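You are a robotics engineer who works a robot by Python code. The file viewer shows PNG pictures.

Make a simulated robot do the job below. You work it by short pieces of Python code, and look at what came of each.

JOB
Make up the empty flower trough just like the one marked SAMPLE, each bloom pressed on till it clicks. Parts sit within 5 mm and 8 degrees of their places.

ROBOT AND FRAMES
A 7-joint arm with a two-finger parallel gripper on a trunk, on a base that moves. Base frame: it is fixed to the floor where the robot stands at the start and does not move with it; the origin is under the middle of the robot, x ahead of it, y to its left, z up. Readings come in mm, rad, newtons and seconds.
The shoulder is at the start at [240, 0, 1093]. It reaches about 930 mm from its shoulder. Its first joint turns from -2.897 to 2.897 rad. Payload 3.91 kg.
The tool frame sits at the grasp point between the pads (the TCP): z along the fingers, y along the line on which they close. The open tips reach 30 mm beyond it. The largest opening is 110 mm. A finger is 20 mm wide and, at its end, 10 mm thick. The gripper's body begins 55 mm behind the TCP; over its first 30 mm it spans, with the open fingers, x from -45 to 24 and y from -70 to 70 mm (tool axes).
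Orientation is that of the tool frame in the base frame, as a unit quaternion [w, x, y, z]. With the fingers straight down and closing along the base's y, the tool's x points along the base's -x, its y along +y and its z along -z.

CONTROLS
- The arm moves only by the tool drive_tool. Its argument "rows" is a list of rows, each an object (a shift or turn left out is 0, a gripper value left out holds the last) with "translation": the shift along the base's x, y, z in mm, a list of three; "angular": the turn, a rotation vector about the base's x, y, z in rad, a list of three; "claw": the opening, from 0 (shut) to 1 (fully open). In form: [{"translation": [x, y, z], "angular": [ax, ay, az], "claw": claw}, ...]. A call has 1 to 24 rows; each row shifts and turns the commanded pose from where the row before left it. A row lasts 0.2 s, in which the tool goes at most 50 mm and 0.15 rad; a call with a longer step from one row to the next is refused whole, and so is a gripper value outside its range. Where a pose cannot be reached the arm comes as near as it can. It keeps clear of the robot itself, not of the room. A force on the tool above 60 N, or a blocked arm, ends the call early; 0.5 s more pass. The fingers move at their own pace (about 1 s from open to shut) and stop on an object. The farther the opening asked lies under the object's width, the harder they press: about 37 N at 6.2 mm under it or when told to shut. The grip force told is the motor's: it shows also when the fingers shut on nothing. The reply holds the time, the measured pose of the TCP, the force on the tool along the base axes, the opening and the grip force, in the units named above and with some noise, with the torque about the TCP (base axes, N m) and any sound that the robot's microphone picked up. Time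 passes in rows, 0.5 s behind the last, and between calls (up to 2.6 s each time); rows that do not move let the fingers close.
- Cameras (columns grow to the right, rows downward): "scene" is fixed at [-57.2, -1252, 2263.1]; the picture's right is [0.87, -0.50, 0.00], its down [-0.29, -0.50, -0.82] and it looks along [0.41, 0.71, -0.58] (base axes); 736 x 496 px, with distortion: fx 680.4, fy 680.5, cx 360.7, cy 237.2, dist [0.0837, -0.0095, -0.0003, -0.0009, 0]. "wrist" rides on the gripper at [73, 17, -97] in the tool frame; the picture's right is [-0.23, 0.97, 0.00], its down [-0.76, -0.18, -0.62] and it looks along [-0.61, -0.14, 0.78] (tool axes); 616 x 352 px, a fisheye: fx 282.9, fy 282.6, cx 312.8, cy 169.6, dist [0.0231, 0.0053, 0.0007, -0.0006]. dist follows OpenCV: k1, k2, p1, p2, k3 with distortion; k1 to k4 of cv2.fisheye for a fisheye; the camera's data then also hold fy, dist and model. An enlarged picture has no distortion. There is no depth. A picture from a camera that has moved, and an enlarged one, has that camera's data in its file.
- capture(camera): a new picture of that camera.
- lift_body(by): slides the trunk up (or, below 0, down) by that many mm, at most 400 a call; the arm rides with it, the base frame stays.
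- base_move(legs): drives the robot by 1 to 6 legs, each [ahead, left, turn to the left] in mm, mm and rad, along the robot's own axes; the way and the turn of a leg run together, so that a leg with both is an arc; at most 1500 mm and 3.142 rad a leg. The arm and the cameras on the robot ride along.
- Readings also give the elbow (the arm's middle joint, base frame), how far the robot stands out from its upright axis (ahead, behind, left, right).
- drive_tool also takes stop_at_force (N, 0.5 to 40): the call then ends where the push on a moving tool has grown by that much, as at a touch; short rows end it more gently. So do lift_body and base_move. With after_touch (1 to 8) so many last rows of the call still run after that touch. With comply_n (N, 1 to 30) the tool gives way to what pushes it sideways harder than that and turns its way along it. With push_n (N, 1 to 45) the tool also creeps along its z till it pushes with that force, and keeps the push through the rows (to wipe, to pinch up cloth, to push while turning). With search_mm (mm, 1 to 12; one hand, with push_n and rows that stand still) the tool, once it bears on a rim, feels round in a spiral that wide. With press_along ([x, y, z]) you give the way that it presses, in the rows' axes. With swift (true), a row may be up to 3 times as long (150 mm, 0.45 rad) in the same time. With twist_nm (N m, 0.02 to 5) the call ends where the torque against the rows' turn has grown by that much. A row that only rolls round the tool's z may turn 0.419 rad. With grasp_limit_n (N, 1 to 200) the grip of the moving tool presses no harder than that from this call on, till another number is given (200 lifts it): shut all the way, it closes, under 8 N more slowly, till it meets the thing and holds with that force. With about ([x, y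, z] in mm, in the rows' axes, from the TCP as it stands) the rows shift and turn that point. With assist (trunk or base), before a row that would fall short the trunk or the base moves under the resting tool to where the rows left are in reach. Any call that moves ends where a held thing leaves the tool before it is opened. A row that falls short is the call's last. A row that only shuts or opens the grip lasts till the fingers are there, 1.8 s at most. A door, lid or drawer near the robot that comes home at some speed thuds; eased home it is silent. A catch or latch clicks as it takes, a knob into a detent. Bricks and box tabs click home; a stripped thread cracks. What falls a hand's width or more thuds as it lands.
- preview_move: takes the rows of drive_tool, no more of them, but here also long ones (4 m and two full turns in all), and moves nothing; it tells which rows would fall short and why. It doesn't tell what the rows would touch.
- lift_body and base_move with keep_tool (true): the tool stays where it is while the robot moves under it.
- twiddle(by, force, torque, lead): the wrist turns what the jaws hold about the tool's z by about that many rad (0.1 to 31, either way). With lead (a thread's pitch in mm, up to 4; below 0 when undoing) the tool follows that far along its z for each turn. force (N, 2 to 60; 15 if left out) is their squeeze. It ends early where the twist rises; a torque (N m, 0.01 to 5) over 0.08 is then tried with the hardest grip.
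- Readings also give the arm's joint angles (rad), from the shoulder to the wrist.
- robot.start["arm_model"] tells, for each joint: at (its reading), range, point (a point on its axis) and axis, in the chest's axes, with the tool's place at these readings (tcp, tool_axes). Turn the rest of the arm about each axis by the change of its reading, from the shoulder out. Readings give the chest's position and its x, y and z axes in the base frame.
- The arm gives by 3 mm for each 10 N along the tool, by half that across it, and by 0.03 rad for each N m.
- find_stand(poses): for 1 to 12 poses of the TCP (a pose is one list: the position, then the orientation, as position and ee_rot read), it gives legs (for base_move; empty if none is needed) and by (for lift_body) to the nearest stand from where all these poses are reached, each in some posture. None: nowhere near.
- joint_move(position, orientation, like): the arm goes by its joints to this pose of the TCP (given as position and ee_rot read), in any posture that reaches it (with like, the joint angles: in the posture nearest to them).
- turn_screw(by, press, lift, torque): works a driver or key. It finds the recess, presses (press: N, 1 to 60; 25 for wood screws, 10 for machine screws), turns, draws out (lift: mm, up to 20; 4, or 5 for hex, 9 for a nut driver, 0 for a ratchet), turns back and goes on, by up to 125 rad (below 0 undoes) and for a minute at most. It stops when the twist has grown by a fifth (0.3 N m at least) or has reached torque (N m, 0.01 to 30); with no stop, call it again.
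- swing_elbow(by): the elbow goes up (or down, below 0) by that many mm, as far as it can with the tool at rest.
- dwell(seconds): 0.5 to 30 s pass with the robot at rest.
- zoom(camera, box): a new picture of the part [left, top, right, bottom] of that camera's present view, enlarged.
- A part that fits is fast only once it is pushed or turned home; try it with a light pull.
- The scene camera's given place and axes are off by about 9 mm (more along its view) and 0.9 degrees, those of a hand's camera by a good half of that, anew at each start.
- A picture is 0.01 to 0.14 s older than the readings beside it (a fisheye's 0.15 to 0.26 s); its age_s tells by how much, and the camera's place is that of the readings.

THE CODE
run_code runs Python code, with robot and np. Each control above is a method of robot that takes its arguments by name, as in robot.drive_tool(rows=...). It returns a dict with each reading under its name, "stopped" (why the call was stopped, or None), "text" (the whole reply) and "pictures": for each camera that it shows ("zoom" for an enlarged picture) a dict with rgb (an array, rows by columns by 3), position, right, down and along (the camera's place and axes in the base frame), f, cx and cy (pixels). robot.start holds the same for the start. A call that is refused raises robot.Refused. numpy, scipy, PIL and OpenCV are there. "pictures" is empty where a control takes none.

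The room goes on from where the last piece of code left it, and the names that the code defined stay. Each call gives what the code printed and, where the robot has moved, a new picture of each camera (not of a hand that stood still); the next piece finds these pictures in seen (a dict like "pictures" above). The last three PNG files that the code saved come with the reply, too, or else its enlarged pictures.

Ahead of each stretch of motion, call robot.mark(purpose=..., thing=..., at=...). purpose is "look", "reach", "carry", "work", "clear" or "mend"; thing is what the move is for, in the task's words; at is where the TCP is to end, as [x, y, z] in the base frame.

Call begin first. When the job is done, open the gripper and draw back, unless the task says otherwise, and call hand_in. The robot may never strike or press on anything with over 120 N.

Request:
begin()

```text
The code runs in /workdir/runs/start0.
clock: 0.0
position: [629.1, -147.6, 1068.5]
ee_rot: [0.0, 0.0, 1.0, 0.0]
wrist_force: [1.1, 0.6, 0.3]
ft_torque: [0.0, -0.02, 0.0]
opening: 110.0
gripper_force: 0.0
joint angles: [1.377, 1.754, -1.199, 1.979, -1.244, 1.829, -2.463]
elbow: [339.3, -339.6, 1169.2]
trunk travel left (down, up): [-608.0, 75.0]
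robot x, y, heading: [3.2, -0.0, 0.001]
stands out: [681.0, 340.0, 340.0, 409.0]
chest position: [140.0, 1.2, 1092.2]
chest axes: [[1.0, 0.0, 0.0], [0.0, 1.0, 0.0], [0.0, 0.0, 1.0]]
at 0 s; pictures: scene, wrist
```

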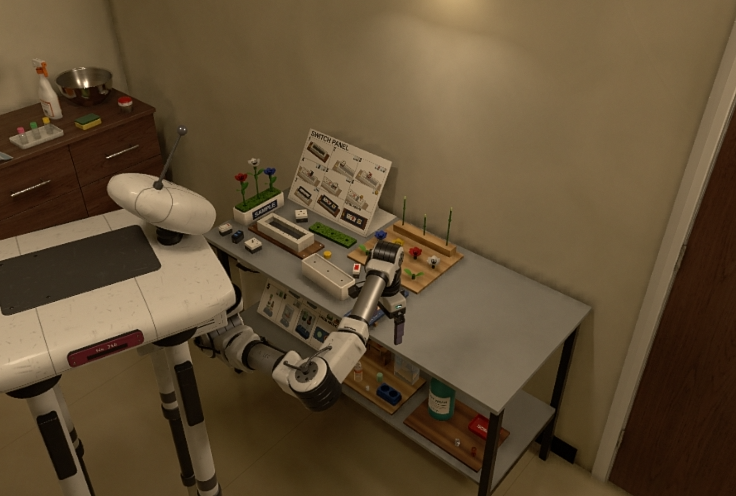

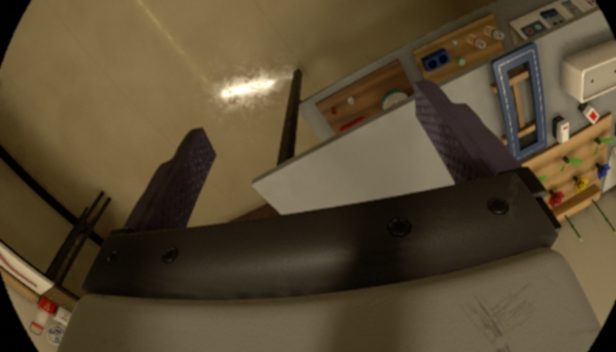

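```python
print(robot.start.keys())
print(robot.start['arm_model'])
for k,v in robot.start['pictures'].items():
    print(k,{a:b for a,b in v.items() if a!='rgb'})
r1=robot.zoom(camera='scene',box=[200,120,480,320])
r2=robot.zoom(camera='scene',box=[215,145,315,235])
r3=robot.zoom(camera='scene',box=[345,190,470,300])
for r in (r1,r2,r3):
    print(r['text']); print({a:b for a,b in r['pictures']['zoom'].items() if a!='rgb'}, r['pictures']['zoom']['rgb'].shape)
```

```text
dict_keys(['stopped', 'text', 'clock', 'position', 'ee_rot', 'wrist_force', 'ft_torque', 'opening', 'gripper_force', 'joint angles', 'elbow', 'trunk travel left (down, up)', 'robot x, y, heading', 'stands out', 'chest position', 'chest axes', 'pictures', 'arm_model'])
{'at': [1.37706, 1.7544, -1.19887, 1.97885, -1.24477, 1.8298, -2.46231], 'range': [[-2.86234, 2.86234], [-1.15192, 2.16421], [-2.56563, 2.56563], [0.03491, 2.56563], [-2.86234, 2.86234], [-2.00713, 2.00713], [-3.00197, 3.00197]], 'point': [[100.0, 0.0, 100.0], [100.0, 0.0, 0.0], [120.4, -104.2, 19.7], [200.0, -338.7, 78.3], [305.4, -296.6, 118.7], [489.5, -147.9, 181.2], [489.5, -147.9, 111.2]], 'axis': [[0.0, 0.0, -1.0], [-0.9813, -0.1925, 0.0], [0.1893, -0.9648, 0.1825], [-0.3894, 0.0969, 0.916], [0.7522, 0.6073, 0.2556], [-0.6282, 0.778, 0.0002], [-0.0006, -0.0002, -1.0]], 'slides': [False, False, False, False, False, False, False], 'tcp': [489.4, -147.9, -23.8], 'tool_axes': [[-1.0, 0.0, 0.0006], [0.0, 1.0, -0.0002], [-0.0006, -0.0002, -1.0]]}
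scene {'position': array([  -57.2, -1252. ,  2263.1]), 'right': array([ 0.8661, -0.4998,  0.    ]), 'down': array([-0.2889, -0.5006, -0.816 ]), 'along': array([ 0.4079,  0.7068, -0.578 ]), 'f': 680.4, 'cx': 360.7, 'cy': 237.2, 'fy': 680.5, 'dist': array([ 0.0837, -0.0095, -0.0003, -0.0009,  0.    ]), 'model': 'radial', 'age_s': 0.086}
wrist {'position': array([ 557.6, -130.5, 1166.2]), 'right': array([2.270e-01, 9.738e-01, 4.000e-04]), 'down': array([ 0.7625, -0.178 ,  0.622 ]), 'along': array([ 0.6058, -0.1409, -0.783 ]), 'f': 282.9, 'cx': 312.8, 'cy': 169.6, 'fy': 282.6, 'dist': array([ 0.0231,  0.0053,  0.0007, -0.0006]), 'model': 'fisheye', 'age_s': 0.202}
2.50 times; it has an f, cx and cy of its own
{'position': array([  -57.2, -1252. ,  2263.1]), 'right': array([ 0.8661, -0.4998,  0.    ]), 'down': array([-0.2889, -0.5006, -0.816 ]), 'along': array([ 0.4079,  0.7068, -0.578 ]), 'f': 1701.7, 'cx': 418.9, 'cy': 292.2, 'age_s': 0.086} (499, 736, 3)
5.56 times; it has an f, cx and cy of its own
{'position': array([  -57.2, -1252. ,  2263.1]), 'right': array([ 0.8661, -0.4998,  0.    ]), 'down': array([-0.2889, -0.5006, -0.816 ]), 'along': array([ 0.4079,  0.7068, -0.578 ]), 'f': 3781.8, 'cx': 897.6, 'cy': 511.0, 'age_s': 0.086} (499, 736, 3)
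4.54 times; it has an f, cx and cy of its own
{'position': array([  -57.2, -1252. ,  2263.1]), 'right': array([ 0.8661, -0.4998,  0.    ]), 'down': array([-0.2889, -0.5006, -0.816 ]), 'along': array([ 0.4079,  0.7068, -0.578 ]), 'f': 3091.4, 'cx': 155.6, 'cy': 214.1, 'age_s': 0.086} (499, 736, 3)
at 0 s; pictures: 002_zoom.png, 003_zoom.png, 004_zoom.png
```

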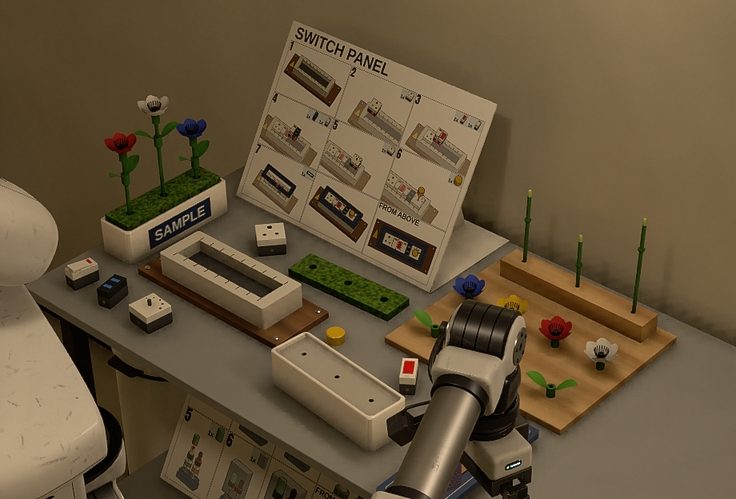

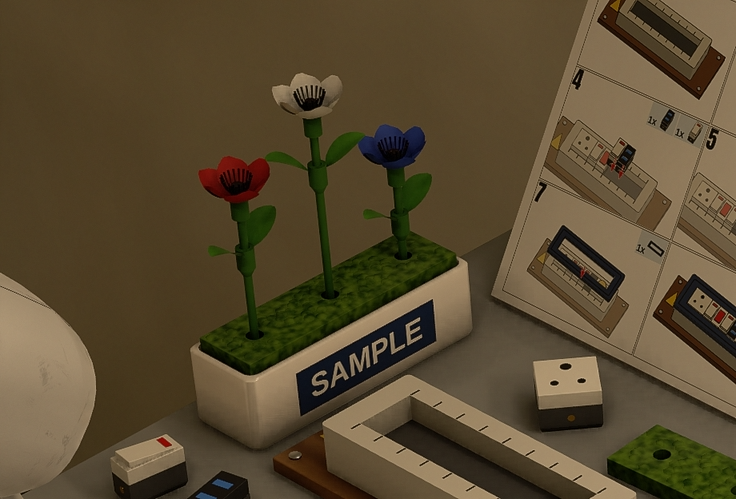

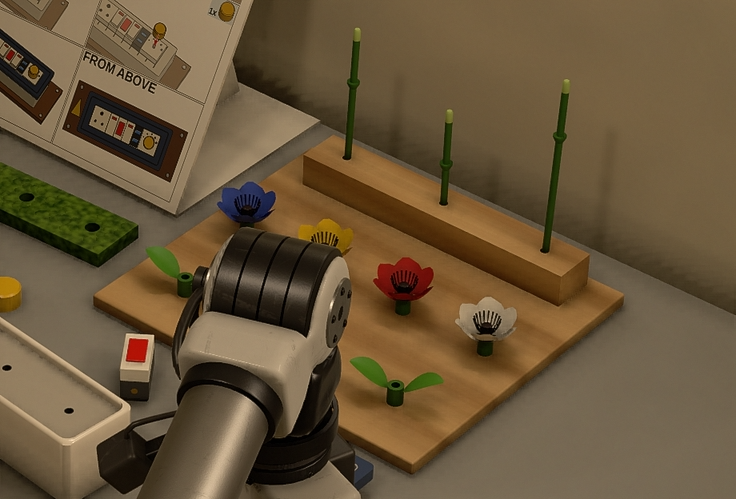

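```python
from PIL import Image
import cv2
Z={}
def zm(name,box,cam='scene',up=1):
    r=robot.zoom(camera=cam,box=box); p=r['pictures']['zoom']; Z[name]=p
    im=Image.fromarray(p['rgb'])
    if up!=1: im=im.resize((int(im.width*up),int(im.height*up)),Image.BICUBIC)
    im.save(name+'.png'); print(name,r['text'],p['f'],p['cx'],p['cy'],p['rgb'].shape)
    return p
zm('s_top',[228,152,288,200],up=1.5)
zm('s_bot',[228,185,290,228],up=1.5)
zm('trough',[295,215,375,305],up=1.5)
```

```text
s_top 10.43 times; it has an f, cx and cy of its own 7094.2 1434.7 885.6 (499, 736, 3)
s_bot 11.63 times; it has an f, cx and cy of its own 7912.7 1547.3 605.7 (499, 736, 3)
trough 5.55 times; it has an f, cx and cy of its own 3774.9 510.3 123.1 (499, 736, 3)
at 0 s; pictures: s_top.png, s_bot.png, trough.png
```

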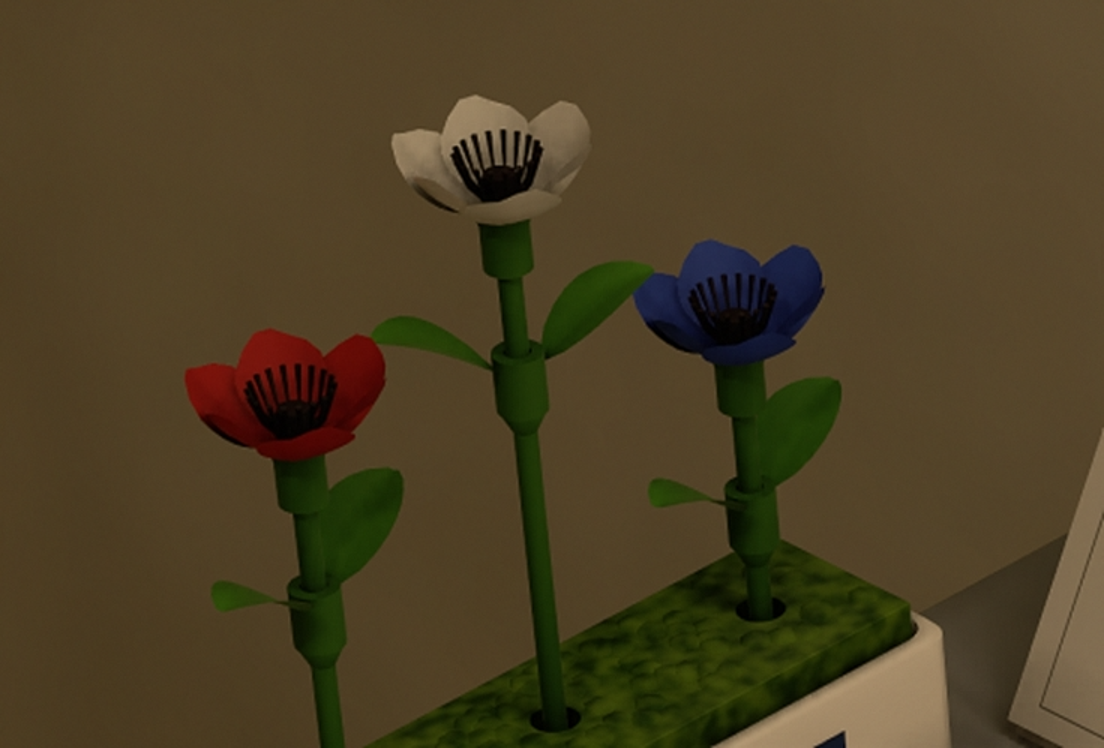

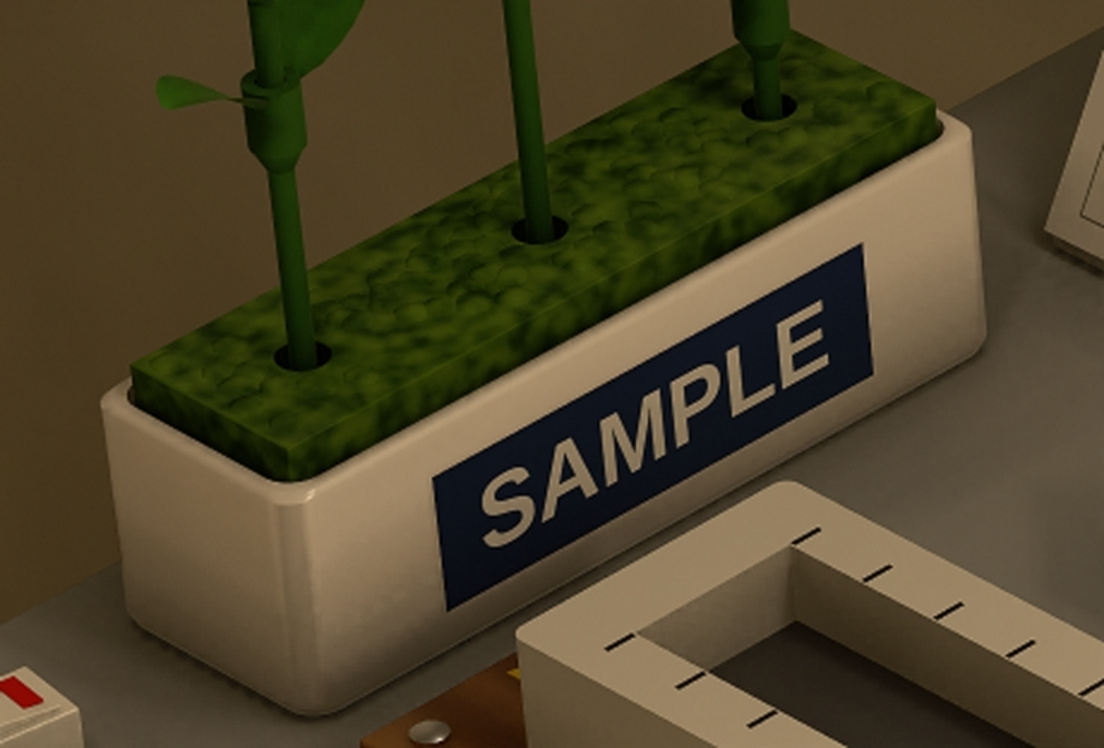

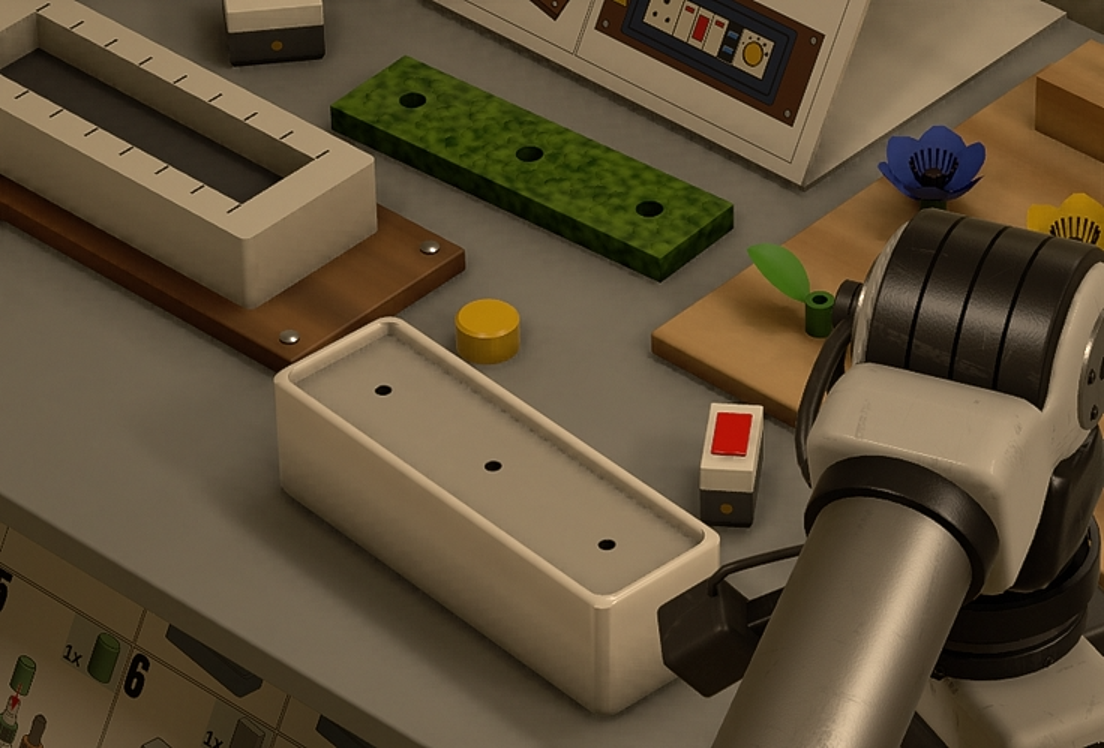

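```python
zm('w0',[470,20,616,250],cam='wrist',up=1.5)
zm('w1',[230,60,470,240],cam='wrist',up=1.5)
zm('tab',[330,230,620,440],up=1.5)
for k in ('w0','w1'): print({a:b for a,b in Z[k].items() if a!='rgb'})
```

```text
w0 0.83 times; it has an f, cx and cy of its own 235.4 110.9 504.7 (616, 616, 3)
w1 2.26 times; it has an f, cx and cy of its own 638.0 201.4 362.6 (616, 616, 3)
tab 2.39 times; it has an f, cx and cy of its own 1628.9 97.6 17.1 (499, 736, 3)
{'position': array([ 557.6, -130.5, 1166.2]), 'right': array([2.270e-01, 9.738e-01, 4.000e-04]), 'down': array([ 0.7625, -0.178 ,  0.622 ]), 'along': array([ 0.6058, -0.1409, -0.783 ]), 'f': 235.4, 'cx': 110.9, 'cy': 504.7, 'age_s': 0.202}
{'position': array([ 557.6, -130.5, 1166.2]), 'right': array([2.270e-01, 9.738e-01, 4.000e-04]), 'down': array([ 0.7625, -0.178 ,  0.622 ]), 'along': array([ 0.6058, -0.1409, -0.783 ]), 'f': 638.0, 'cx': 201.4, 'cy': 362.6, 'age_s': 0.202}
at 0 s; pictures: w0.png, w1.png, tab.png
```

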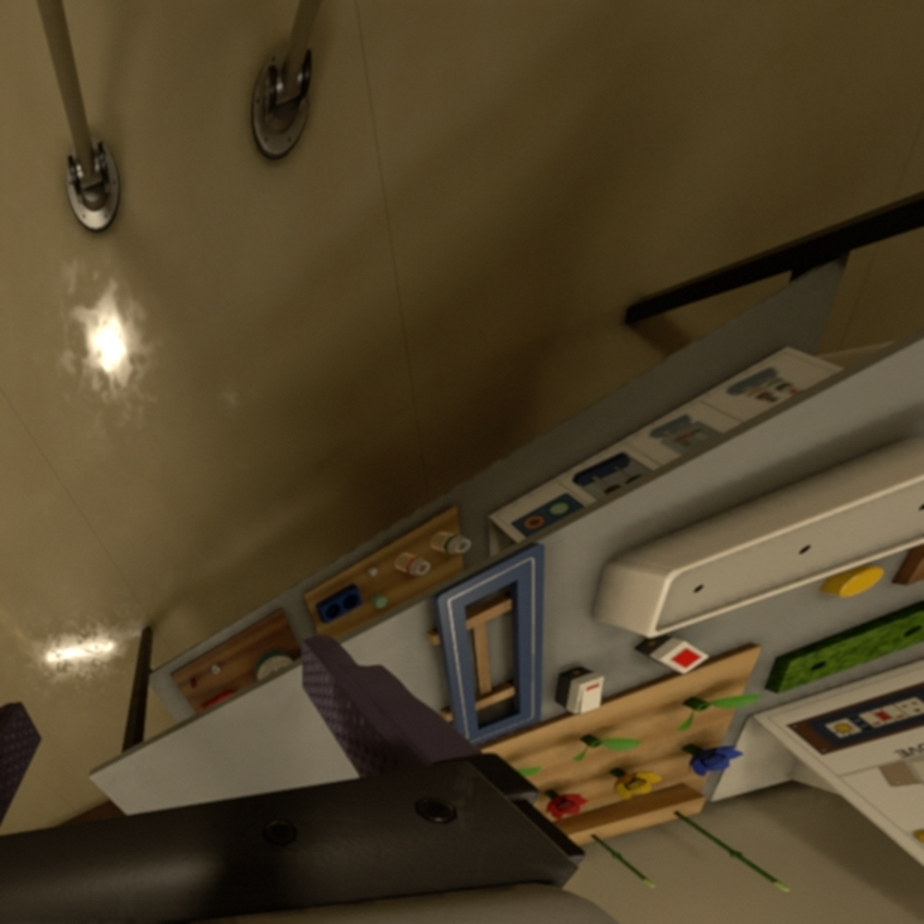

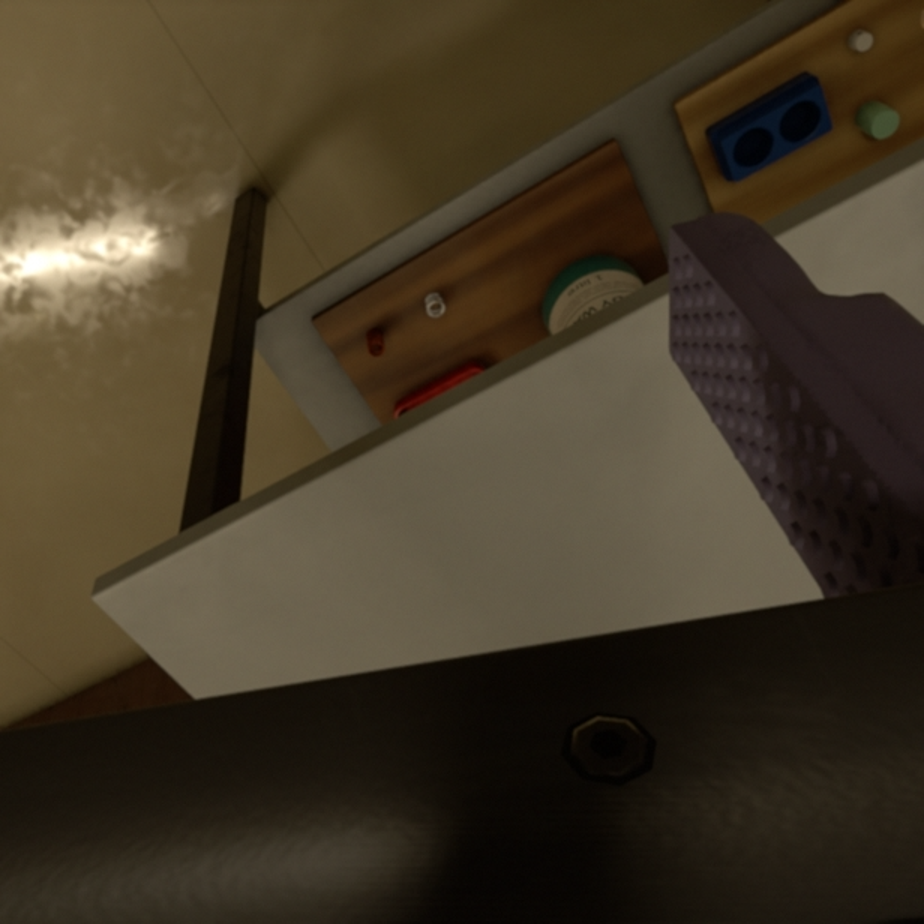

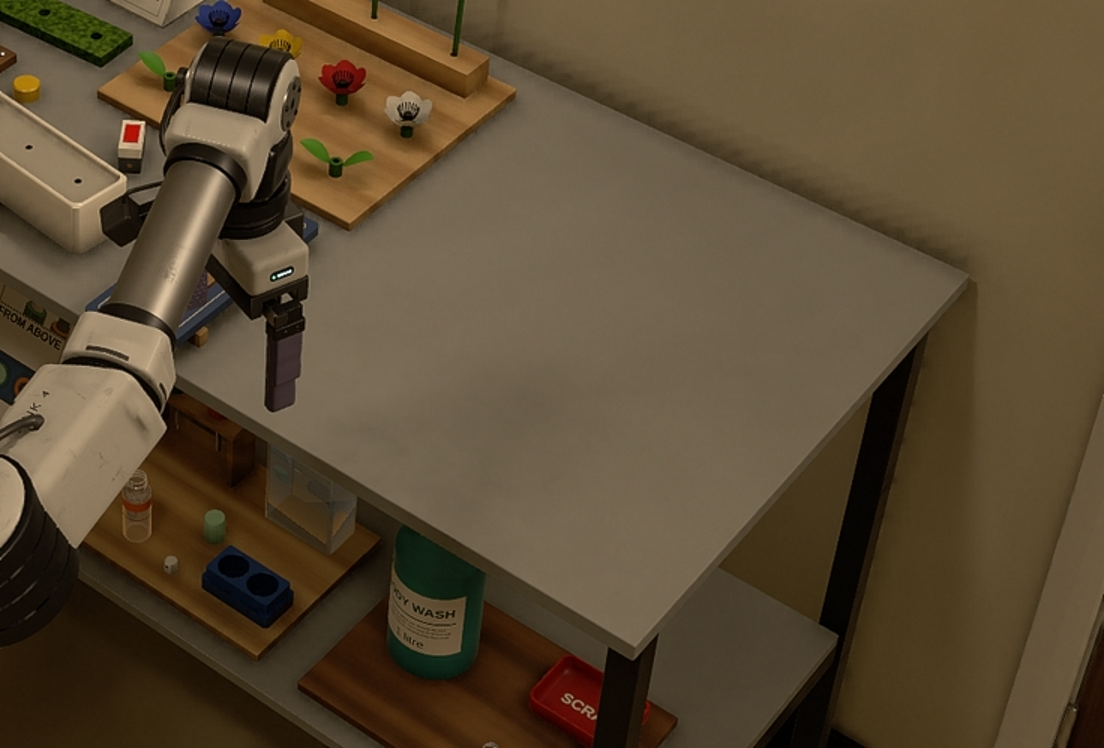

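```python
from scipy.spatial.transform import Rotation as Rot
np.set_printoptions(precision=2,suppress=True,linewidth=160)
def camR(p):
    R=np.array([p['right'],p['down'],p['along']]).T
    u,s,vt=np.linalg.svd(R); return u@vt
def rayc(p,u,v):
    m=p.get('model')
    if m is None or 'dist' not in p: return np.array([(u-p['cx'])/p['f'],(v-p['cy'])/p['f'],1.])
    K=np.array([[p['f'],0,p['cx']],[0,p['fy'],p['cy']],[0,0,1.]])
    pt=np.array([[[u,v]]],float)
    x=(cv2.fisheye.undistortPoints(pt,K,np.array(p['dist'],float)) if m=='fisheye' else cv2.undistortPoints(pt,K,np.array(p['dist'],float))).ravel()
    return np.array([x[0],x[1],1.])
def ray(p,u,v,up=1):
    u=(u+.5)/up-.5; v=(v+.5)/up-.5
    d=camR(p)@rayc(p,u,v); return np.array(p['position'],float),d/np.linalg.norm(d)
def tri(*rays):
    A=np.zeros((3,3));b=np.zeros(3)
    for o,d in rays:
        M=np.eye(3)-np.outer(d,d);A+=M;b+=M@o
    x=np.linalg.solve(A,b)
    return x,[round(float(np.linalg.norm(np.cross(x-o,d))),1) for o,d in rays]
def onz(r,z):
    o,d=r; return o+d*(z-o[2])/d[2]
def proj(p,X,up=1):
    c=camR(p).T@(np.array(X,float)-p['position'])
    m=p.get('model')
    if m is None: uv=np.array([p['f']*c[0]/c[2]+p['cx'],p['f']*c[1]/c[2]+p['cy']])
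    else:
        K=np.array([[p['f'],0,p['cx']],[0,p['fy'],p['cy']],[0,0,1.]])
        if m=='fisheye': uv=cv2.fisheye.projectPoints(c.reshape(1,1,3),np.zeros(3),np.zeros(3),K,np.array(p['dist'],float))[0].ravel()
        else: uv=cv2.projectPoints(c.reshape(1,1,3),np.zeros(3),np.zeros(3),K,np.array(p['dist'],float))[0].ravel()
    return (uv+.5)*up-.5
Z['parts']=r3['pictures']['zoom']; Z['ov']=r1['pictures']['zoom']; Z['samp']=r2['pictures']['zoom']
print('corner',tri(ray(Z['tab'],633,648,1.5),ray(Z['w1'],93,597,1.5)))
print('holeR',tri(ray(Z['trough'],607,544,1.5),ray(Z['w0'],699,588,1.5)))
print('holeM',tri(ray(Z['trough'],493,466,1.5),ray(Z['w0'],804,549,1.5)))
print('knob',tri(ray(Z['trough'],488,316,1.5),ray(Z['w0'],859,582,1.5)))
print('red sw',tri(ray(Z['trough'],732,433,1.5),ray(Z['w0'],685,657,1.5)))
print('board c',tri(ray(Z['trough'],652,335,1.5),ray(Z['w0'],761,648,1.5)))
print('moss hR',tri(ray(Z['trough'],650,208,1.5),ray(Z['w0'],819,664,1.5)))
print('stem1 top',tri(ray(Z['parts'],357,29),ray(Z['w0'],788,889,1.5)))
print('stem1 bot',tri(ray(Z['parts'],347,158),ray(Z['w0'],678,814,1.5)))
print('stem2 top',tri(ray(Z['parts'],449,110),ray(Z['w0'],653,885,1.5)))
```

```text
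corner (array([ 904.09, -334.18,  751.11]), [11.7, 11.7])
holeR (array([708.7 , 211.39, 915.02]), [14.2, 14.2])
holeM (array([714.28, 315.61, 878.89]), [14.2, 14.2])
knob (array([798.43, 494.19, 807.11]), [16.6, 16.6])
red sw (array([887.6 , 446.97, 750.47]), [16.5, 16.5])
board c (array([875.61, 492.79, 776.07]), [15.3, 15.3])
moss hR (array([923.6 , 587.  , 768.65]), [18.0, 18.0])
stem1 top (array([1176.52,  573.49,  901.95]), [13.0, 13.0])
stem1 bot (array([1182.99,  586.86,  762.52]), [11.9, 11.9])
stem2 top (array([1221.42,  490.33,  854.17]), [8.9, 8.9])
at 0 s; pictures: none, as the robot has not moved
```

```python
T=750
for n,(k,u,v,z,up) in dict(
 cornerFR=('tab',633,648,T,1.5),cornerBR=('tab',968,274,T,1.5),cornerFL=('ov',25,289,T,1),
 holeL=('trough',383,390,T+55,1.5),holeM=('trough',493,466,T+55,1.5),holeR=('trough',607,544,T+55,1.5),
 trFRb=('trough',603,713,T,1.5),trFRt=('trough',603,606,T+60,1.5),
 mossL=('trough',412,100,T+12,1.5),mossM=('trough',529,154,T+12,1.5),mossR=('trough',650,208,T+12,1.5),
 mc1=('trough',331,106,T+12,1.5),mc2=('trough',406,56,T+12,1.5),mc3=('trough',734,205,T+12,1.5),mc4=('trough',661,259,T+12,1.5),
 cardR=('trough',803,186,T,1.5),cardL=('ov',237,197,T,1),
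 st1=('parts',347,158,T+40,1),st2=('parts',443,204,T+40,1),st3=('parts',546,251,T+40,1),
 leaf1=('parts',185,293,T+10,1),leaf3=('parts',395,401,T+10,1),red=('parts',403,310,T+10,1),white=('parts',485,351,T+10,1),
 sL=('s_bot',303,355,T+68,1.5),sM=('s_bot',540,229,T+68,1.5),sR=('s_bot',769,107,T+68,1.5),
 ).items():
    print(n,onz(ray(Z[k],u,v,up),z))
print(proj(Z['tab'],[629.1,-147.6-60,1068.5-30],1.5))
zm('hand',[365,265,425,350],up=1.5)
zm('stems',[392,190,462,252],up=1.5)
zm('blooms',[398,240,448,285],up=1.5)
```

```text
cornerFR [ 918.57 -328.01  750.  ]
cornerBR [1476.14 -134.83  750.  ]
cornerFL [488.6  909.33 750.  ]
holeL [756.09 481.81 805.  ]
holeM [772.21 412.38 805.  ]
holeR [788.56 343.4  805.  ]
trFRb [766.43 308.19 750.  ]
trFRt [765.28 304.02 810.  ]
mossL [892.95 726.03 762.  ]
mossM [919.68 659.67 762.  ]
mossR [947.28 594.17 762.  ]
mc1 [857.86 740.55 762.  ]
mc2 [907.28 760.31 762.  ]
mc3 [981.63 577.07 762.  ]
mc4 [932.4  557.14 762.  ]
cardR [1025.05  588.88  750.  ]
cardL [884.92 988.39 750.  ]
st1 [1163.64  539.52  790.  ]
st2 [1195.74  442.9   790.  ]
st3 [1230.61  346.3   790.  ]
leaf1 [968.78 478.1  760.  ]
leaf3 [1038.94  276.22  760.  ]
red [1109.36  370.55  760.  ]
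white [1135.65  293.26  760.  ]
sL [676.39 929.72 818.  ]
sM [743.74 952.6  818.  ]
sR [810.98 975.53 818.  ]
[249.14 419.75]
hand 5.89 times; it has an f, cx and cy of its own 4006.5 166.1 -163.5 (499, 736, 3)
stems 8.06 times; it has an f, cx and cy of its own 5486.2 -165.9 380.0 (499, 736, 3)
blooms 11.10 times; it has an f, cx and cy of its own 7549.8 -322.7 -31.2 (499, 736, 3)
at 0 s; pictures: hand.png, stems.png, blooms.png
```

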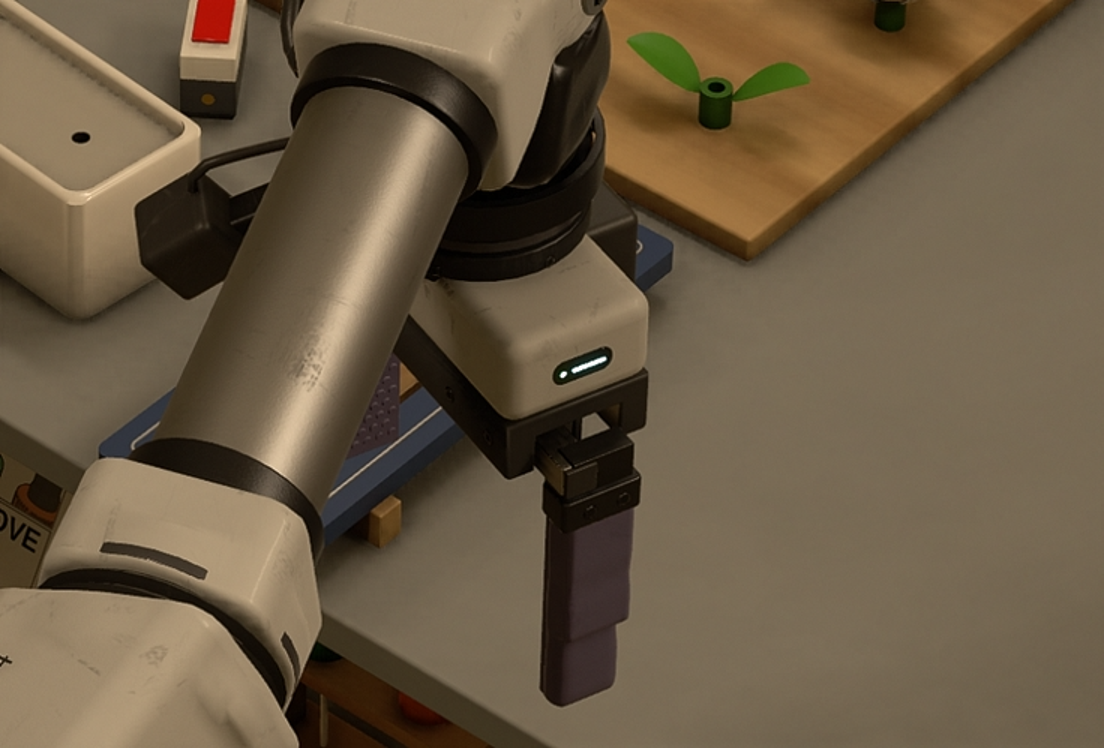

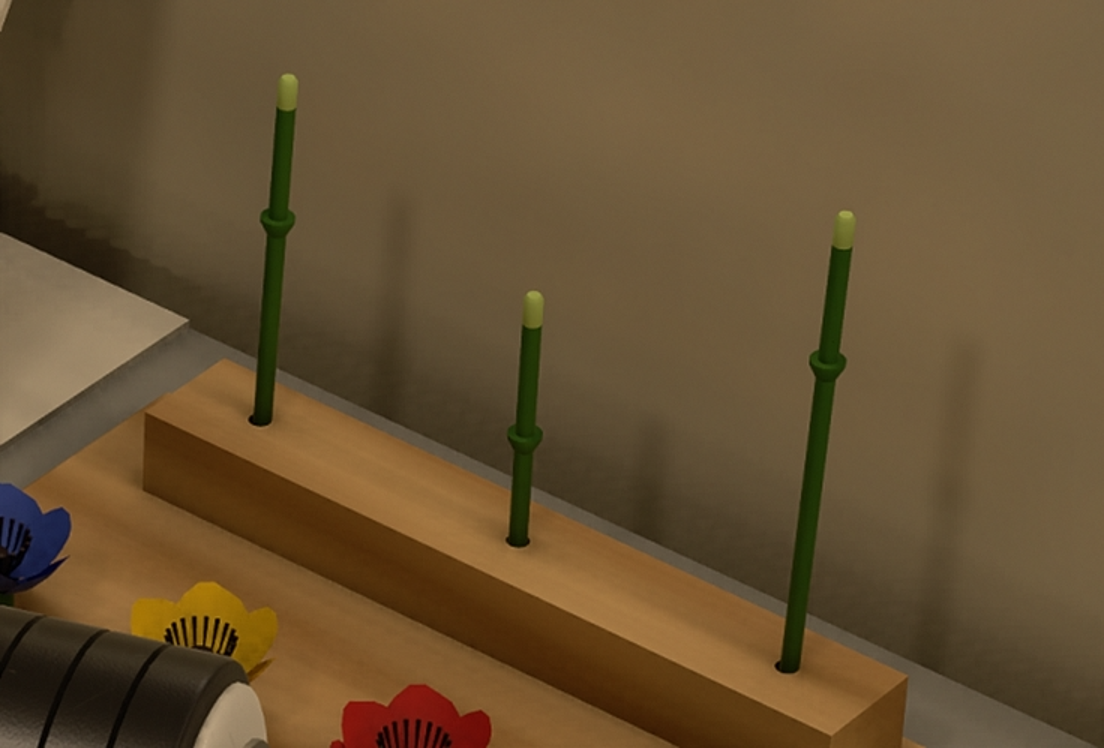

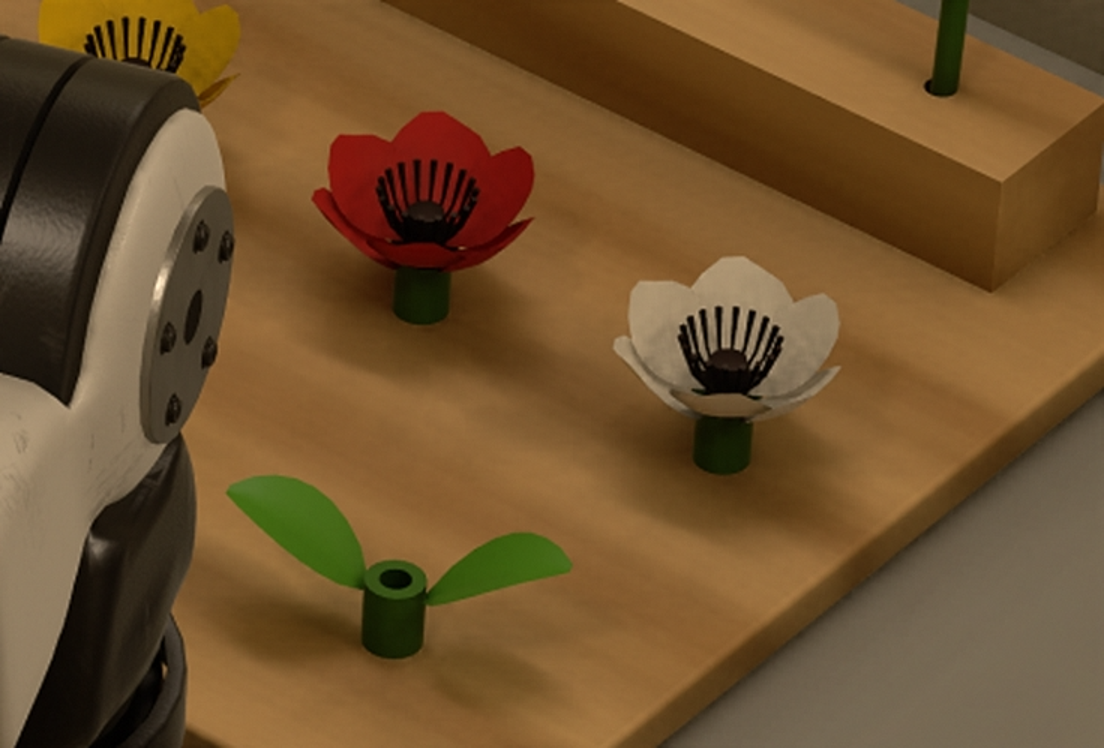

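```python
for i in range(4):
    r=robot.capture(camera='wrist'); p=r['pictures']['wrist']
    print([k for k in r.keys()],r['text'][:100],p['position'],np.array2string(p['along'],precision=5),np.array2string(p['right'],precision=5))
zm('legs',[470,290,630,496],up=1.5)
zm('robot',[0,120,360,496],up=1.5)
print('feet',onz(ray(Z['w0'],92,190,1.5),0),onz(ray(Z['w0'],280,110,1.5),0))
print('leg FR',onz(ray(Z['w1'],252,188,1.5),0),'leg FL',onz(ray(Z['w0'],627,316,1.5),0))
```

```text
['stopped', 'text', 'taken', 'pictures'] taken [ 557.6 -130.5 1166.2] [ 0.6058 -0.1409 -0.783 ] [0.227  0.9738 0.0004]
['stopped', 'text', 'taken', 'pictures'] taken [ 557.6 -130.5 1166.2] [ 0.6058 -0.1409 -0.783 ] [0.227  0.9738 0.0004]
['stopped', 'text', 'taken', 'pictures'] taken [ 557.6 -130.5 1166.2] [ 0.6058 -0.1409 -0.783 ] [0.227  0.9738 0.0004]
['stopped', 'text', 'taken', 'pictures'] taken [ 557.6 -130.5 1166.2] [ 0.6058 -0.1409 -0.783 ] [0.227  0.9738 0.0004]
legs 2.46 times; it has an f, cx and cy of its own 1671.3 -91.5 -128.3 (499, 736, 3)
robot 1.34 times; it has an f, cx and cy of its own 911.4 508.5 156.5 (499, 736, 3)
feet [ 121.06 -170.2     0.  ] [121.53 171.6    0.  ]
leg FR [ 914.08 -275.22    0.  ] leg FL [519.36 879.84   0.  ]
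at 0 s; pictures: legs.png, robot.png
```

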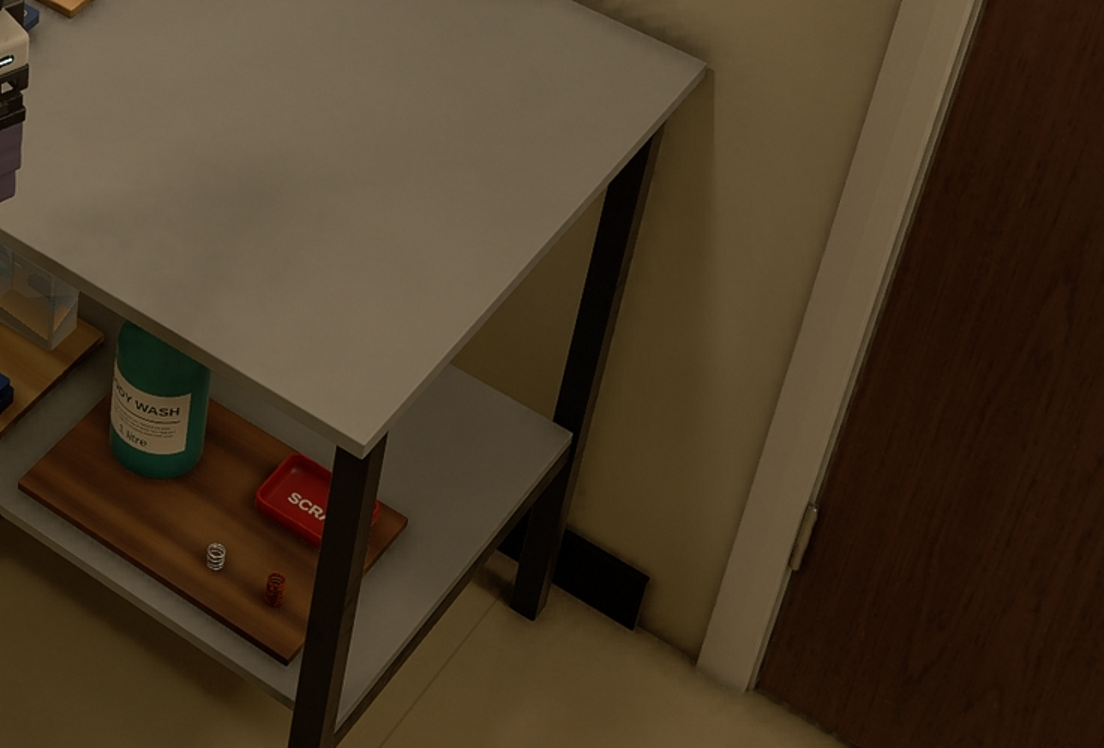

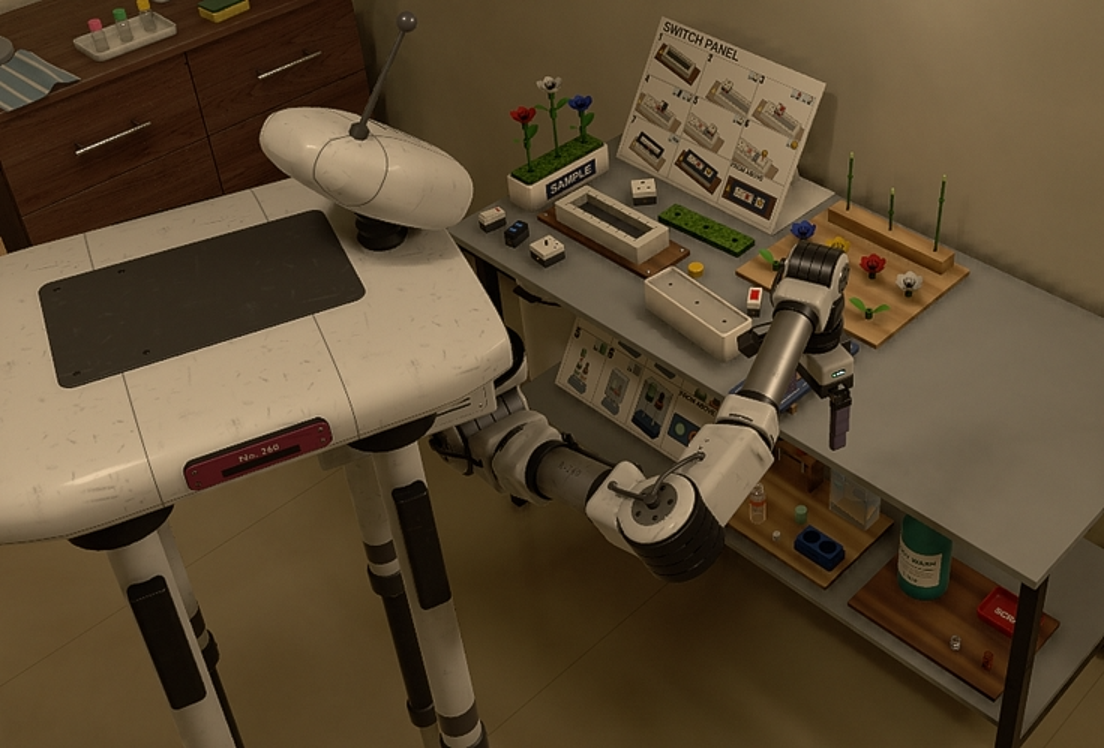

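```python
from scipy.optimize import least_squares
OBS=[]  # (pic, point, u, v(native), sigma px)
CAM={}  # pic->'scene'/'wrist'
def is_scene(p): return abs(p['position'][2]-2263.1)<1
def ob(pic,name,u,v,up=1,s=1.0):
    OBS.append((pic,name,(u+.5)/up-.5,(v+.5)/up-.5,s))
CAL={'scene':np.zeros(6),'wrist':np.zeros(6)}
def corr(p,cal=None):
    cal=cal or CAL
    d=cal['scene' if is_scene(p) else 'wrist']
    R0=camR(p); R=R0@Rot.from_rotvec(d[:3]).as_matrix()
    q={k:v for k,v in p.items()}
    q['position']=np.array(p['position'])+R0@d[3:]; q['right'],q['down'],q['along']=R.T
    return q
def cray(pic,u,v,up=1): return ray(corr(Z[pic]),u,v,up)
def cproj(pic,X,up=1): return proj(corr(Z[pic]),X,up)
for a in [('tab','cFR',633,648,1.5,1.5),('w1','cFR',93,597,1.5,1.5),('trough','hR',607,544,1.5),('w0','hR',699,588,1.5),('trough','hM',493,466,1.5),('w0','hM',804,549,1.5),
 ('trough','knob',488,316,1.5),('w0','knob',859,582,1.5,2),('trough','rsw',732,433,1.5),('w0','rsw',685,657,1.5),('trough','mR',650,208,1.5),('w0','mR',819,664,1.5),
 ('stems','s1t',289,82,1.5),('w0','s1t',786,888,1.5),('stems','s2t',534,300,1.5),('w0','s2t',652,884,1.5),('stems','s1h',260,420,1.5),('w0','s1h',678,814,1.5),
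 ('hand','fing',561,706,1.5,3),('hand','fing2',614,686,1.5,3),
 ('legs','legBRfoot',532,620,1.5,1.5),('legs','legBRtop',652,136,1.5,1.5),('legs','cBR',707,64,1.5,1.5),('ov','cFL',25,289,1,3),
 ('legs','legFRtop',366,460,1.5,2),('legs','legFRlow',322,748,1.5,2),('trough','hL',383,390,1.5)]:
    ob(*a)
def BA(extra,init={},verbose=True,obs=None,posenoise=None):
    obs=obs or OBS
    names=sorted({o[1] for o in obs}); idx={n:i for i,n in enumerate(names)}
    X0=[]
    for n in names:
        rs=[cray(o[0],o[2],o[3]) for o in obs if o[1]==n]
        X0.append(init[n] if n in init else (tri(*rs)[0] if len(rs)>2 else onz(rs[0],780)))
    pics=sorted({o[0] for o in obs})
    R0={k:camR(Z[k]) for k in pics}
    key={k:tuple(np.round(Z[k]['position'],1)) for k in pics}
    poses=sorted({key[k] for k in pics if not is_scene(Z[k])}); pi={k:i for i,k in enumerate(poses)}
    dirs=[rayc(Z[o[0]],o[2],o[3]) for o in obs]
    N=len(names)
    pn=posenoise or (0.0007,0.2)
    def unpack(x): return {'scene':x[:6]*[.01,.01,.01,1,1,1],'wrist':x[6:12]*[.01,.01,.01,1,1,1]},{n:x[12+3*i:15+3*i] for n,i in idx.items()},x[12+3*N:].reshape(-1,6)
    def res(x):
        cal,P,pz=unpack(x); out=[]
        Rc={k:Rot.from_rotvec(v[:3]).as_matrix() for k,v in cal.items()}
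        Rp=Rot.from_rotvec(pz[:,:3]*pn[0]).as_matrix()
        C={}
        for k in pics:
            if is_scene(Z[k]): C[k]=(R0[k]@Rc['scene'],Z[k]['position']+R0[k]@cal['scene'][3:])
            else:
                j=pi[key[k]]; C[k]=(Rp[j]@R0[k]@Rc['wrist'],Z[k]['position']+R0[k]@cal['wrist'][3:]+pz[j,3:]*pn[1])
        for o,d in zip(obs,dirs):
            R,t=C[o[0]]; c=R.T@(P[o[1]]-t)
            out+=list((c[:2]/c[2]-d[:2])*Z[o[0]]['f']/o[4])
        out+=list(cal['scene']/[.009,.009,.009,5,5,9])+list(cal['wrist']/[.005,.005,.005,3,3,5])+list(pz.ravel())
        out+=list(extra(P))
        return np.array(out)
    x0=np.r_[CAL['scene']/[.01,.01,.01,1,1,1],CAL['wrist']/[.01,.01,.01,1,1,1],np.ravel(X0),np.zeros(6*len(poses))]
    s=least_squares(res,x0,loss='soft_l1',f_scale=2.5)
    cal,P,pz=unpack(s.x); cov=np.linalg.pinv(s.jac.T@s.jac); sd=np.sqrt(np.diag(cov))
    if verbose:
        print('scene',s.x[:6],sd[:6]);print('wrist',s.x[6:12],sd[6:12])
        for n,i in idx.items(): print(n,P[n],'sd',sd[12+3*i:15+3*i])
        r=s.fun[:2*len(obs)].reshape(-1,2)
        print('rms',np.sqrt((r**2).mean()),[(o[0],o[1],np.round(e,1)) for o,e in zip(obs,r) if np.abs(e).max()>2.2])
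        print('pose dev max',np.abs(pz).max(0),'extra',s.fun[2*len(obs)+12+pz.size:])
    return cal,P
def extra0(P):
    e=list((P['fing']-[619.1,-212.6,1038.5])/1.5)+list((P['fing2']-[639.1,-212.6,1038.5])/1.5)
    e+=[P['legBRfoot'][2]/1]+list((P['legBRfoot']-P['legBRtop'])[:2]/1)+list((P['legFRlow']-P['legFRtop'])[:2]/1)
    e+=[(P['cFR'][2]-P['cBR'][2])/.5,(P['cFR'][2]-P['cFL'][2])/.5,(P['hR'][2]-P['hM'][2])/.1,(P['hL'][2]-P['hM'][2])/.1]
    a=P['cBR']-P['cFR'];b=P['cFL']-P['cFR']; a=a/np.linalg.norm(a);b=b/np.linalg.norm(b)
    e+=[a@b/.003,((P['legBRtop']-P['cBR'])@b-15)/15,((P['legFRtop']-P['legBRtop'])@b)/1]
    return e
cal,P=BA(extra0,init={'fing':[619,-212,1038],'fing2':[639,-212,1038],'legBRfoot':[1400,-100,0],'legFRlow':[914,-275,300]})
```

```text
scene [-0.5  -1.19 -0.23 -2.08  2.16 -1.38] [0.25 0.27 0.4  4.38 4.47 8.76]
wrist [ 0.06 -0.13 -0.02 -0.32  0.08  1.06] [0.4  0.39 0.37 2.8  2.24 3.87]
cBR [1431.24 -136.91  755.35] sd [7.35 5.22 4.69]
cFL [448.74 894.48 755.35] sd [ 5.93 11.65  4.69]
cFR [ 885.4  -330.82  755.36] sd [3.64 2.87 4.67]
fing [ 619.76 -212.58 1038.88] sd [1.3  1.34 1.38]
fing2 [ 638.63 -212.49 1038.32] sd [1.29 1.34 1.37]
hL [717.66 473.26 807.08] sd [ 5.34 10.05  7.91]
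hM [734.42 404.54 807.08] sd [5.11 9.7  7.91]
hR [751.35 336.34 807.08] sd [5.17 8.91 7.91]
knob [804.18 548.69 764.55] sd [ 5.78 10.87  8.35]
legBRfoot [1370.29 -143.65   -0.  ] sd [5.39 5.18 1.  ]
legBRtop [1370.47 -143.88  700.68] sd [5.38 5.23 4.4 ]
legFRlow [ 921.97 -303.99  309.53] sd [ 7.03  6.33 11.98]
legFRtop [ 921.77 -303.78  690.36] sd [7.04 6.21 9.9 ]
mR [900.21 576.08 771.61] sd [ 5.86 10.04  7.35]
rsw [846.85 403.97 781.09] sd [ 8.02 13.87 11.85]
s1h [1101.96  506.36  813.37] sd [6.83 9.57 7.27]
s1t [1117.25  520.54  924.54] sd [5.72 7.72 5.2 ]
s2t [1147.58  428.89  887.85] sd [6.15 7.82 5.84]
rms 0.23157381838444052 []
pose dev max [0.03 0.02 0.02 0.   0.01 0.01] extra [ 0.44  0.01  0.25 -0.32  0.07 -0.12 -0.   -0.18  0.23  0.2  -0.21  0.03  0.03  0.    0.   -0.33 -0.08 -0.  ]
at 0 s; pictures: none, as the robot has not moved
```

```python
CAL.update(cal); T=757
a=P['cFL']-P['cFR']; TH=np.arctan2(-a[0],a[1]); print('bench yaw',TH,np.degrees(TH))
U=np.array([np.cos(TH),np.sin(TH),0]);W=np.array([-np.sin(TH),np.cos(TH),0]);EZ=np.array([0,0,1.])
def uw(X): return np.array([X@U,X@W,X[2]])
def xy(u,w,z): return u*U+w*W+z*EZ
L={}
for n,(k,u,v,z,up) in dict(
 cornerFR=('tab',633,648,T,1.5),cornerBR=('tab',968,274,T,1.5),cornerFL=('ov',25,289,T,1),
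 holeL=('trough',383,390,T+55,1.5),holeM=('trough',493,466,T+55,1.5),holeR=('trough',607,544,T+55,1.5),
 mossL=('trough',412,100,T+14,1.5),mossM=('trough',529,154,T+14,1.5),mossR=('trough',650,208,T+14,1.5),
 mc1=('trough',331,106,T+14,1.5),mc2=('trough',406,56,T+14,1.5),mc3=('trough',734,205,T+14,1.5),mc4=('trough',661,259,T+14,1.5),mc4b=('trough',661,282,T,1.5),
 cardR=('trough',803,186,T,1.5),cardL=('ov',237,197,T,1),cardTR=('ov',497,104,T+200,1),cardTR2=('ov',497,104,T+220,1),
 st1=('parts',347,158,T+40,1),st2=('parts',443,204,T+40,1),st3=('parts',546,251,T+40,1),
 leaf1=('parts',185,293,T+10,1),leaf3=('parts',395,401,T+10,1),red=('parts',403,310,T+10,1),white=('parts',485,351,T+10,1),
 sL=('s_bot',303,355,T+69,1.5),sM=('s_bot',540,229,T+69,1.5),sR=('s_bot',769,107,T+69,1.5),
 boxc=('trough',376,158,T+55,1.5),boxbase=('trough',466,268,T,1.5),wall=('legs',670,645,0,1.5)
 ).items():
    L[n]=onz(cray(k,u,v,up),z); print(n,L[n],uw(L[n]))
def hgt(pic,u,v,up,X):
    o,d=cray(pic,u,v,up); t=((X-o)[:2]@d[:2])/(d[:2]@d[:2]); Y=o+t*d; return round(Y[2],1),round(np.linalg.norm((Y-X)[:2]),1)
print('stem tops',hgt('stems',289,75,1.5,L['st1']),hgt('stems',534,293,1.5,L['st2']),hgt('stems',846,212,1.5,L['st3']))
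print('knots',hgt('stems',278,217,1.5,L['st1']),hgt('stems',525,434,1.5,L['st2']),hgt('stems',828,361,1.5,L['st3']))
print('leaf top',hgt('blooms',395,579,1.5,L['leaf3']),'dome',hgt('blooms',729,358,1.5,L['white']))
print('sample collars top',hgt('s_top',314,587,1.5,L['sL']),hgt('s_top',518,352,1.5,L['sM']),hgt('s_top',750,487,1.5,L['sR']))
print('sample socket bottom',hgt('s_top',304,505,1.5,L['sL']),hgt('s_top',508,268,1.5,L['sM']),hgt('s_top',742,408,1.5,L['sR']))
print('sample dome',hgt('s_top',292,408,1.5,L['sL']),hgt('s_top',499,173,1.5,L['sM']),hgt('s_top',734,316,1.5,L['sR']))
R_DOWN=Rot.from_quat([0,1,0,0])
def Ryaw(y): return Rot.from_rotvec([0,0,y])*R_DOWN
def Q(R): q=R.as_quat(); return [float(q[3]),float(q[0]),float(q[1]),float(q[2])]
def RQ(q): return Rot.from_quat([q[1],q[2],q[3],q[0]])
poses=[list(L[n][:2])+[z]+Q(Ryaw(TH)) for n,z in [('mossM',790),('holeL',840),('holeR',840),('holeM',1050),('st1',930),('st3',1020),('st3',930),('white',820),('leaf1',800)]]
print(robot.find_stand(poses=[[float(x) for x in p] for p in poses]))
```

```text
bench yaw 0.34233988863798903 19.614630777935375
cornerFR [ 884.76 -330.97  757.  ] [ 722.32 -608.78  757.  ]
cornerBR [1430.17 -136.78  757.  ] [1301.26 -608.94  757.  ]
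cornerFL [446.07 889.46 757.  ] [718.77 688.1  757.  ]
holeL [715.02 467.42 812.  ] [830.44 200.27 812.  ]
holeM [731.73 398.96 812.  ] [823.2  130.17 812.  ]
holeR [748.66 330.96 812.  ] [816.32  60.43 812.  ]
mossL [845.62 706.53 771.  ] [1033.73  381.66  771.  ]
mossM [872.69 641.26 771.  ] [1037.32  311.09  771.  ]
mossR [900.6  576.84 771.  ] [1041.98  241.04  771.  ]
mc1 [810.97 720.75 771.  ] [1005.86  406.69  771.  ]
mc2 [859.29 740.31 771.  ] [1057.95  408.89  771.  ]
mc3 [934.54 560.1  771.  ] [1068.33  213.88  771.  ]
mc4 [886.42 540.34 771.  ] [1016.37  211.42  771.  ]
mc4b [887.05 541.96 757.  ] [1017.5   212.74  757.  ]
cardR [978.44 574.44 757.  ] [1114.5   212.65  757.  ]
cardL [835.79 967.9  757.  ] [1112.21  631.17  757.  ]
cardTR [1180.55  718.28  957.  ] [1353.16  280.3   957.  ]
cardTR2 [1161.53  688.07  977.  ] [1325.11  258.23  977.  ]
st1 [1115.07  525.66  797.  ] [1226.83  120.84  797.  ]
st2 [1147.76  430.6   797.  ] [1225.71   20.32  797.  ]
st3 [1183.17  335.59  797.  ] [1227.17  -81.07  797.  ]
leaf1 [924.44 464.94 767.  ] [1026.87  127.63  767.  ]
leaf3 [995.89 266.11 767.  ] [1027.43  -83.64  767.  ]
red [1063.94  359.4   767.  ] [1122.85  -18.61  767.  ]
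white [1090.72  283.31  767.  ] [1122.53  -99.27  767.  ]
sL [630.74 907.31 826.  ] [898.71 642.92 826.  ]
sM [696.74 929.9  826.  ] [968.47 642.05 826.  ]
sR [762.6  952.52 826.  ] [1038.1   641.25  826.  ]
boxc [786.73 620.12 812.  ] [949.25 320.03 812.  ]
boxbase [816.24 594.53 757.  ] [968.46 286.02 757.  ]
wall [1474.47 -238.14    0.  ] [1308.97 -719.29    0.  ]
stem tops (np.float64(925.1), np.float64(4.6)) (np.float64(889.4), np.float64(0.7)) (np.float64(961.1), np.float64(4.7))
knots (np.float64(873.4), np.float64(2.9)) (np.float64(837.9), np.float64(0.6)) (np.float64(908.9), np.float64(3.3))
leaf top (np.float64(782.8), np.float64(0.3)) dome (np.float64(793.1), np.float64(0.2))
sample collars top (np.float64(897.3), np.float64(0.4)) (np.float64(932.9), np.float64(0.7)) (np.float64(862.6), np.float64(0.3))
sample socket bottom (np.float64(920.7), np.float64(0.4)) (np.float64(956.7), np.float64(0.5)) (np.float64(885.9), np.float64(0.1))
sample dome (np.float64(948.0), np.float64(0.4)) (np.float64(983.2), np.float64(0.8)) (np.float64(912.7), np.float64(0.3))
{'stopped': None, 'text': 'legs: [[450.0, 0.0, 0.0], [0.0, 0.0, 0.262]]\nby: 0.0', 'legs': [[450.0, 0.0, 0.0], [0.0, 0.0, 0.262]], 'by': 0.0, 'pictures': {}}
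at 0 s; pictures: scene, wrist
```

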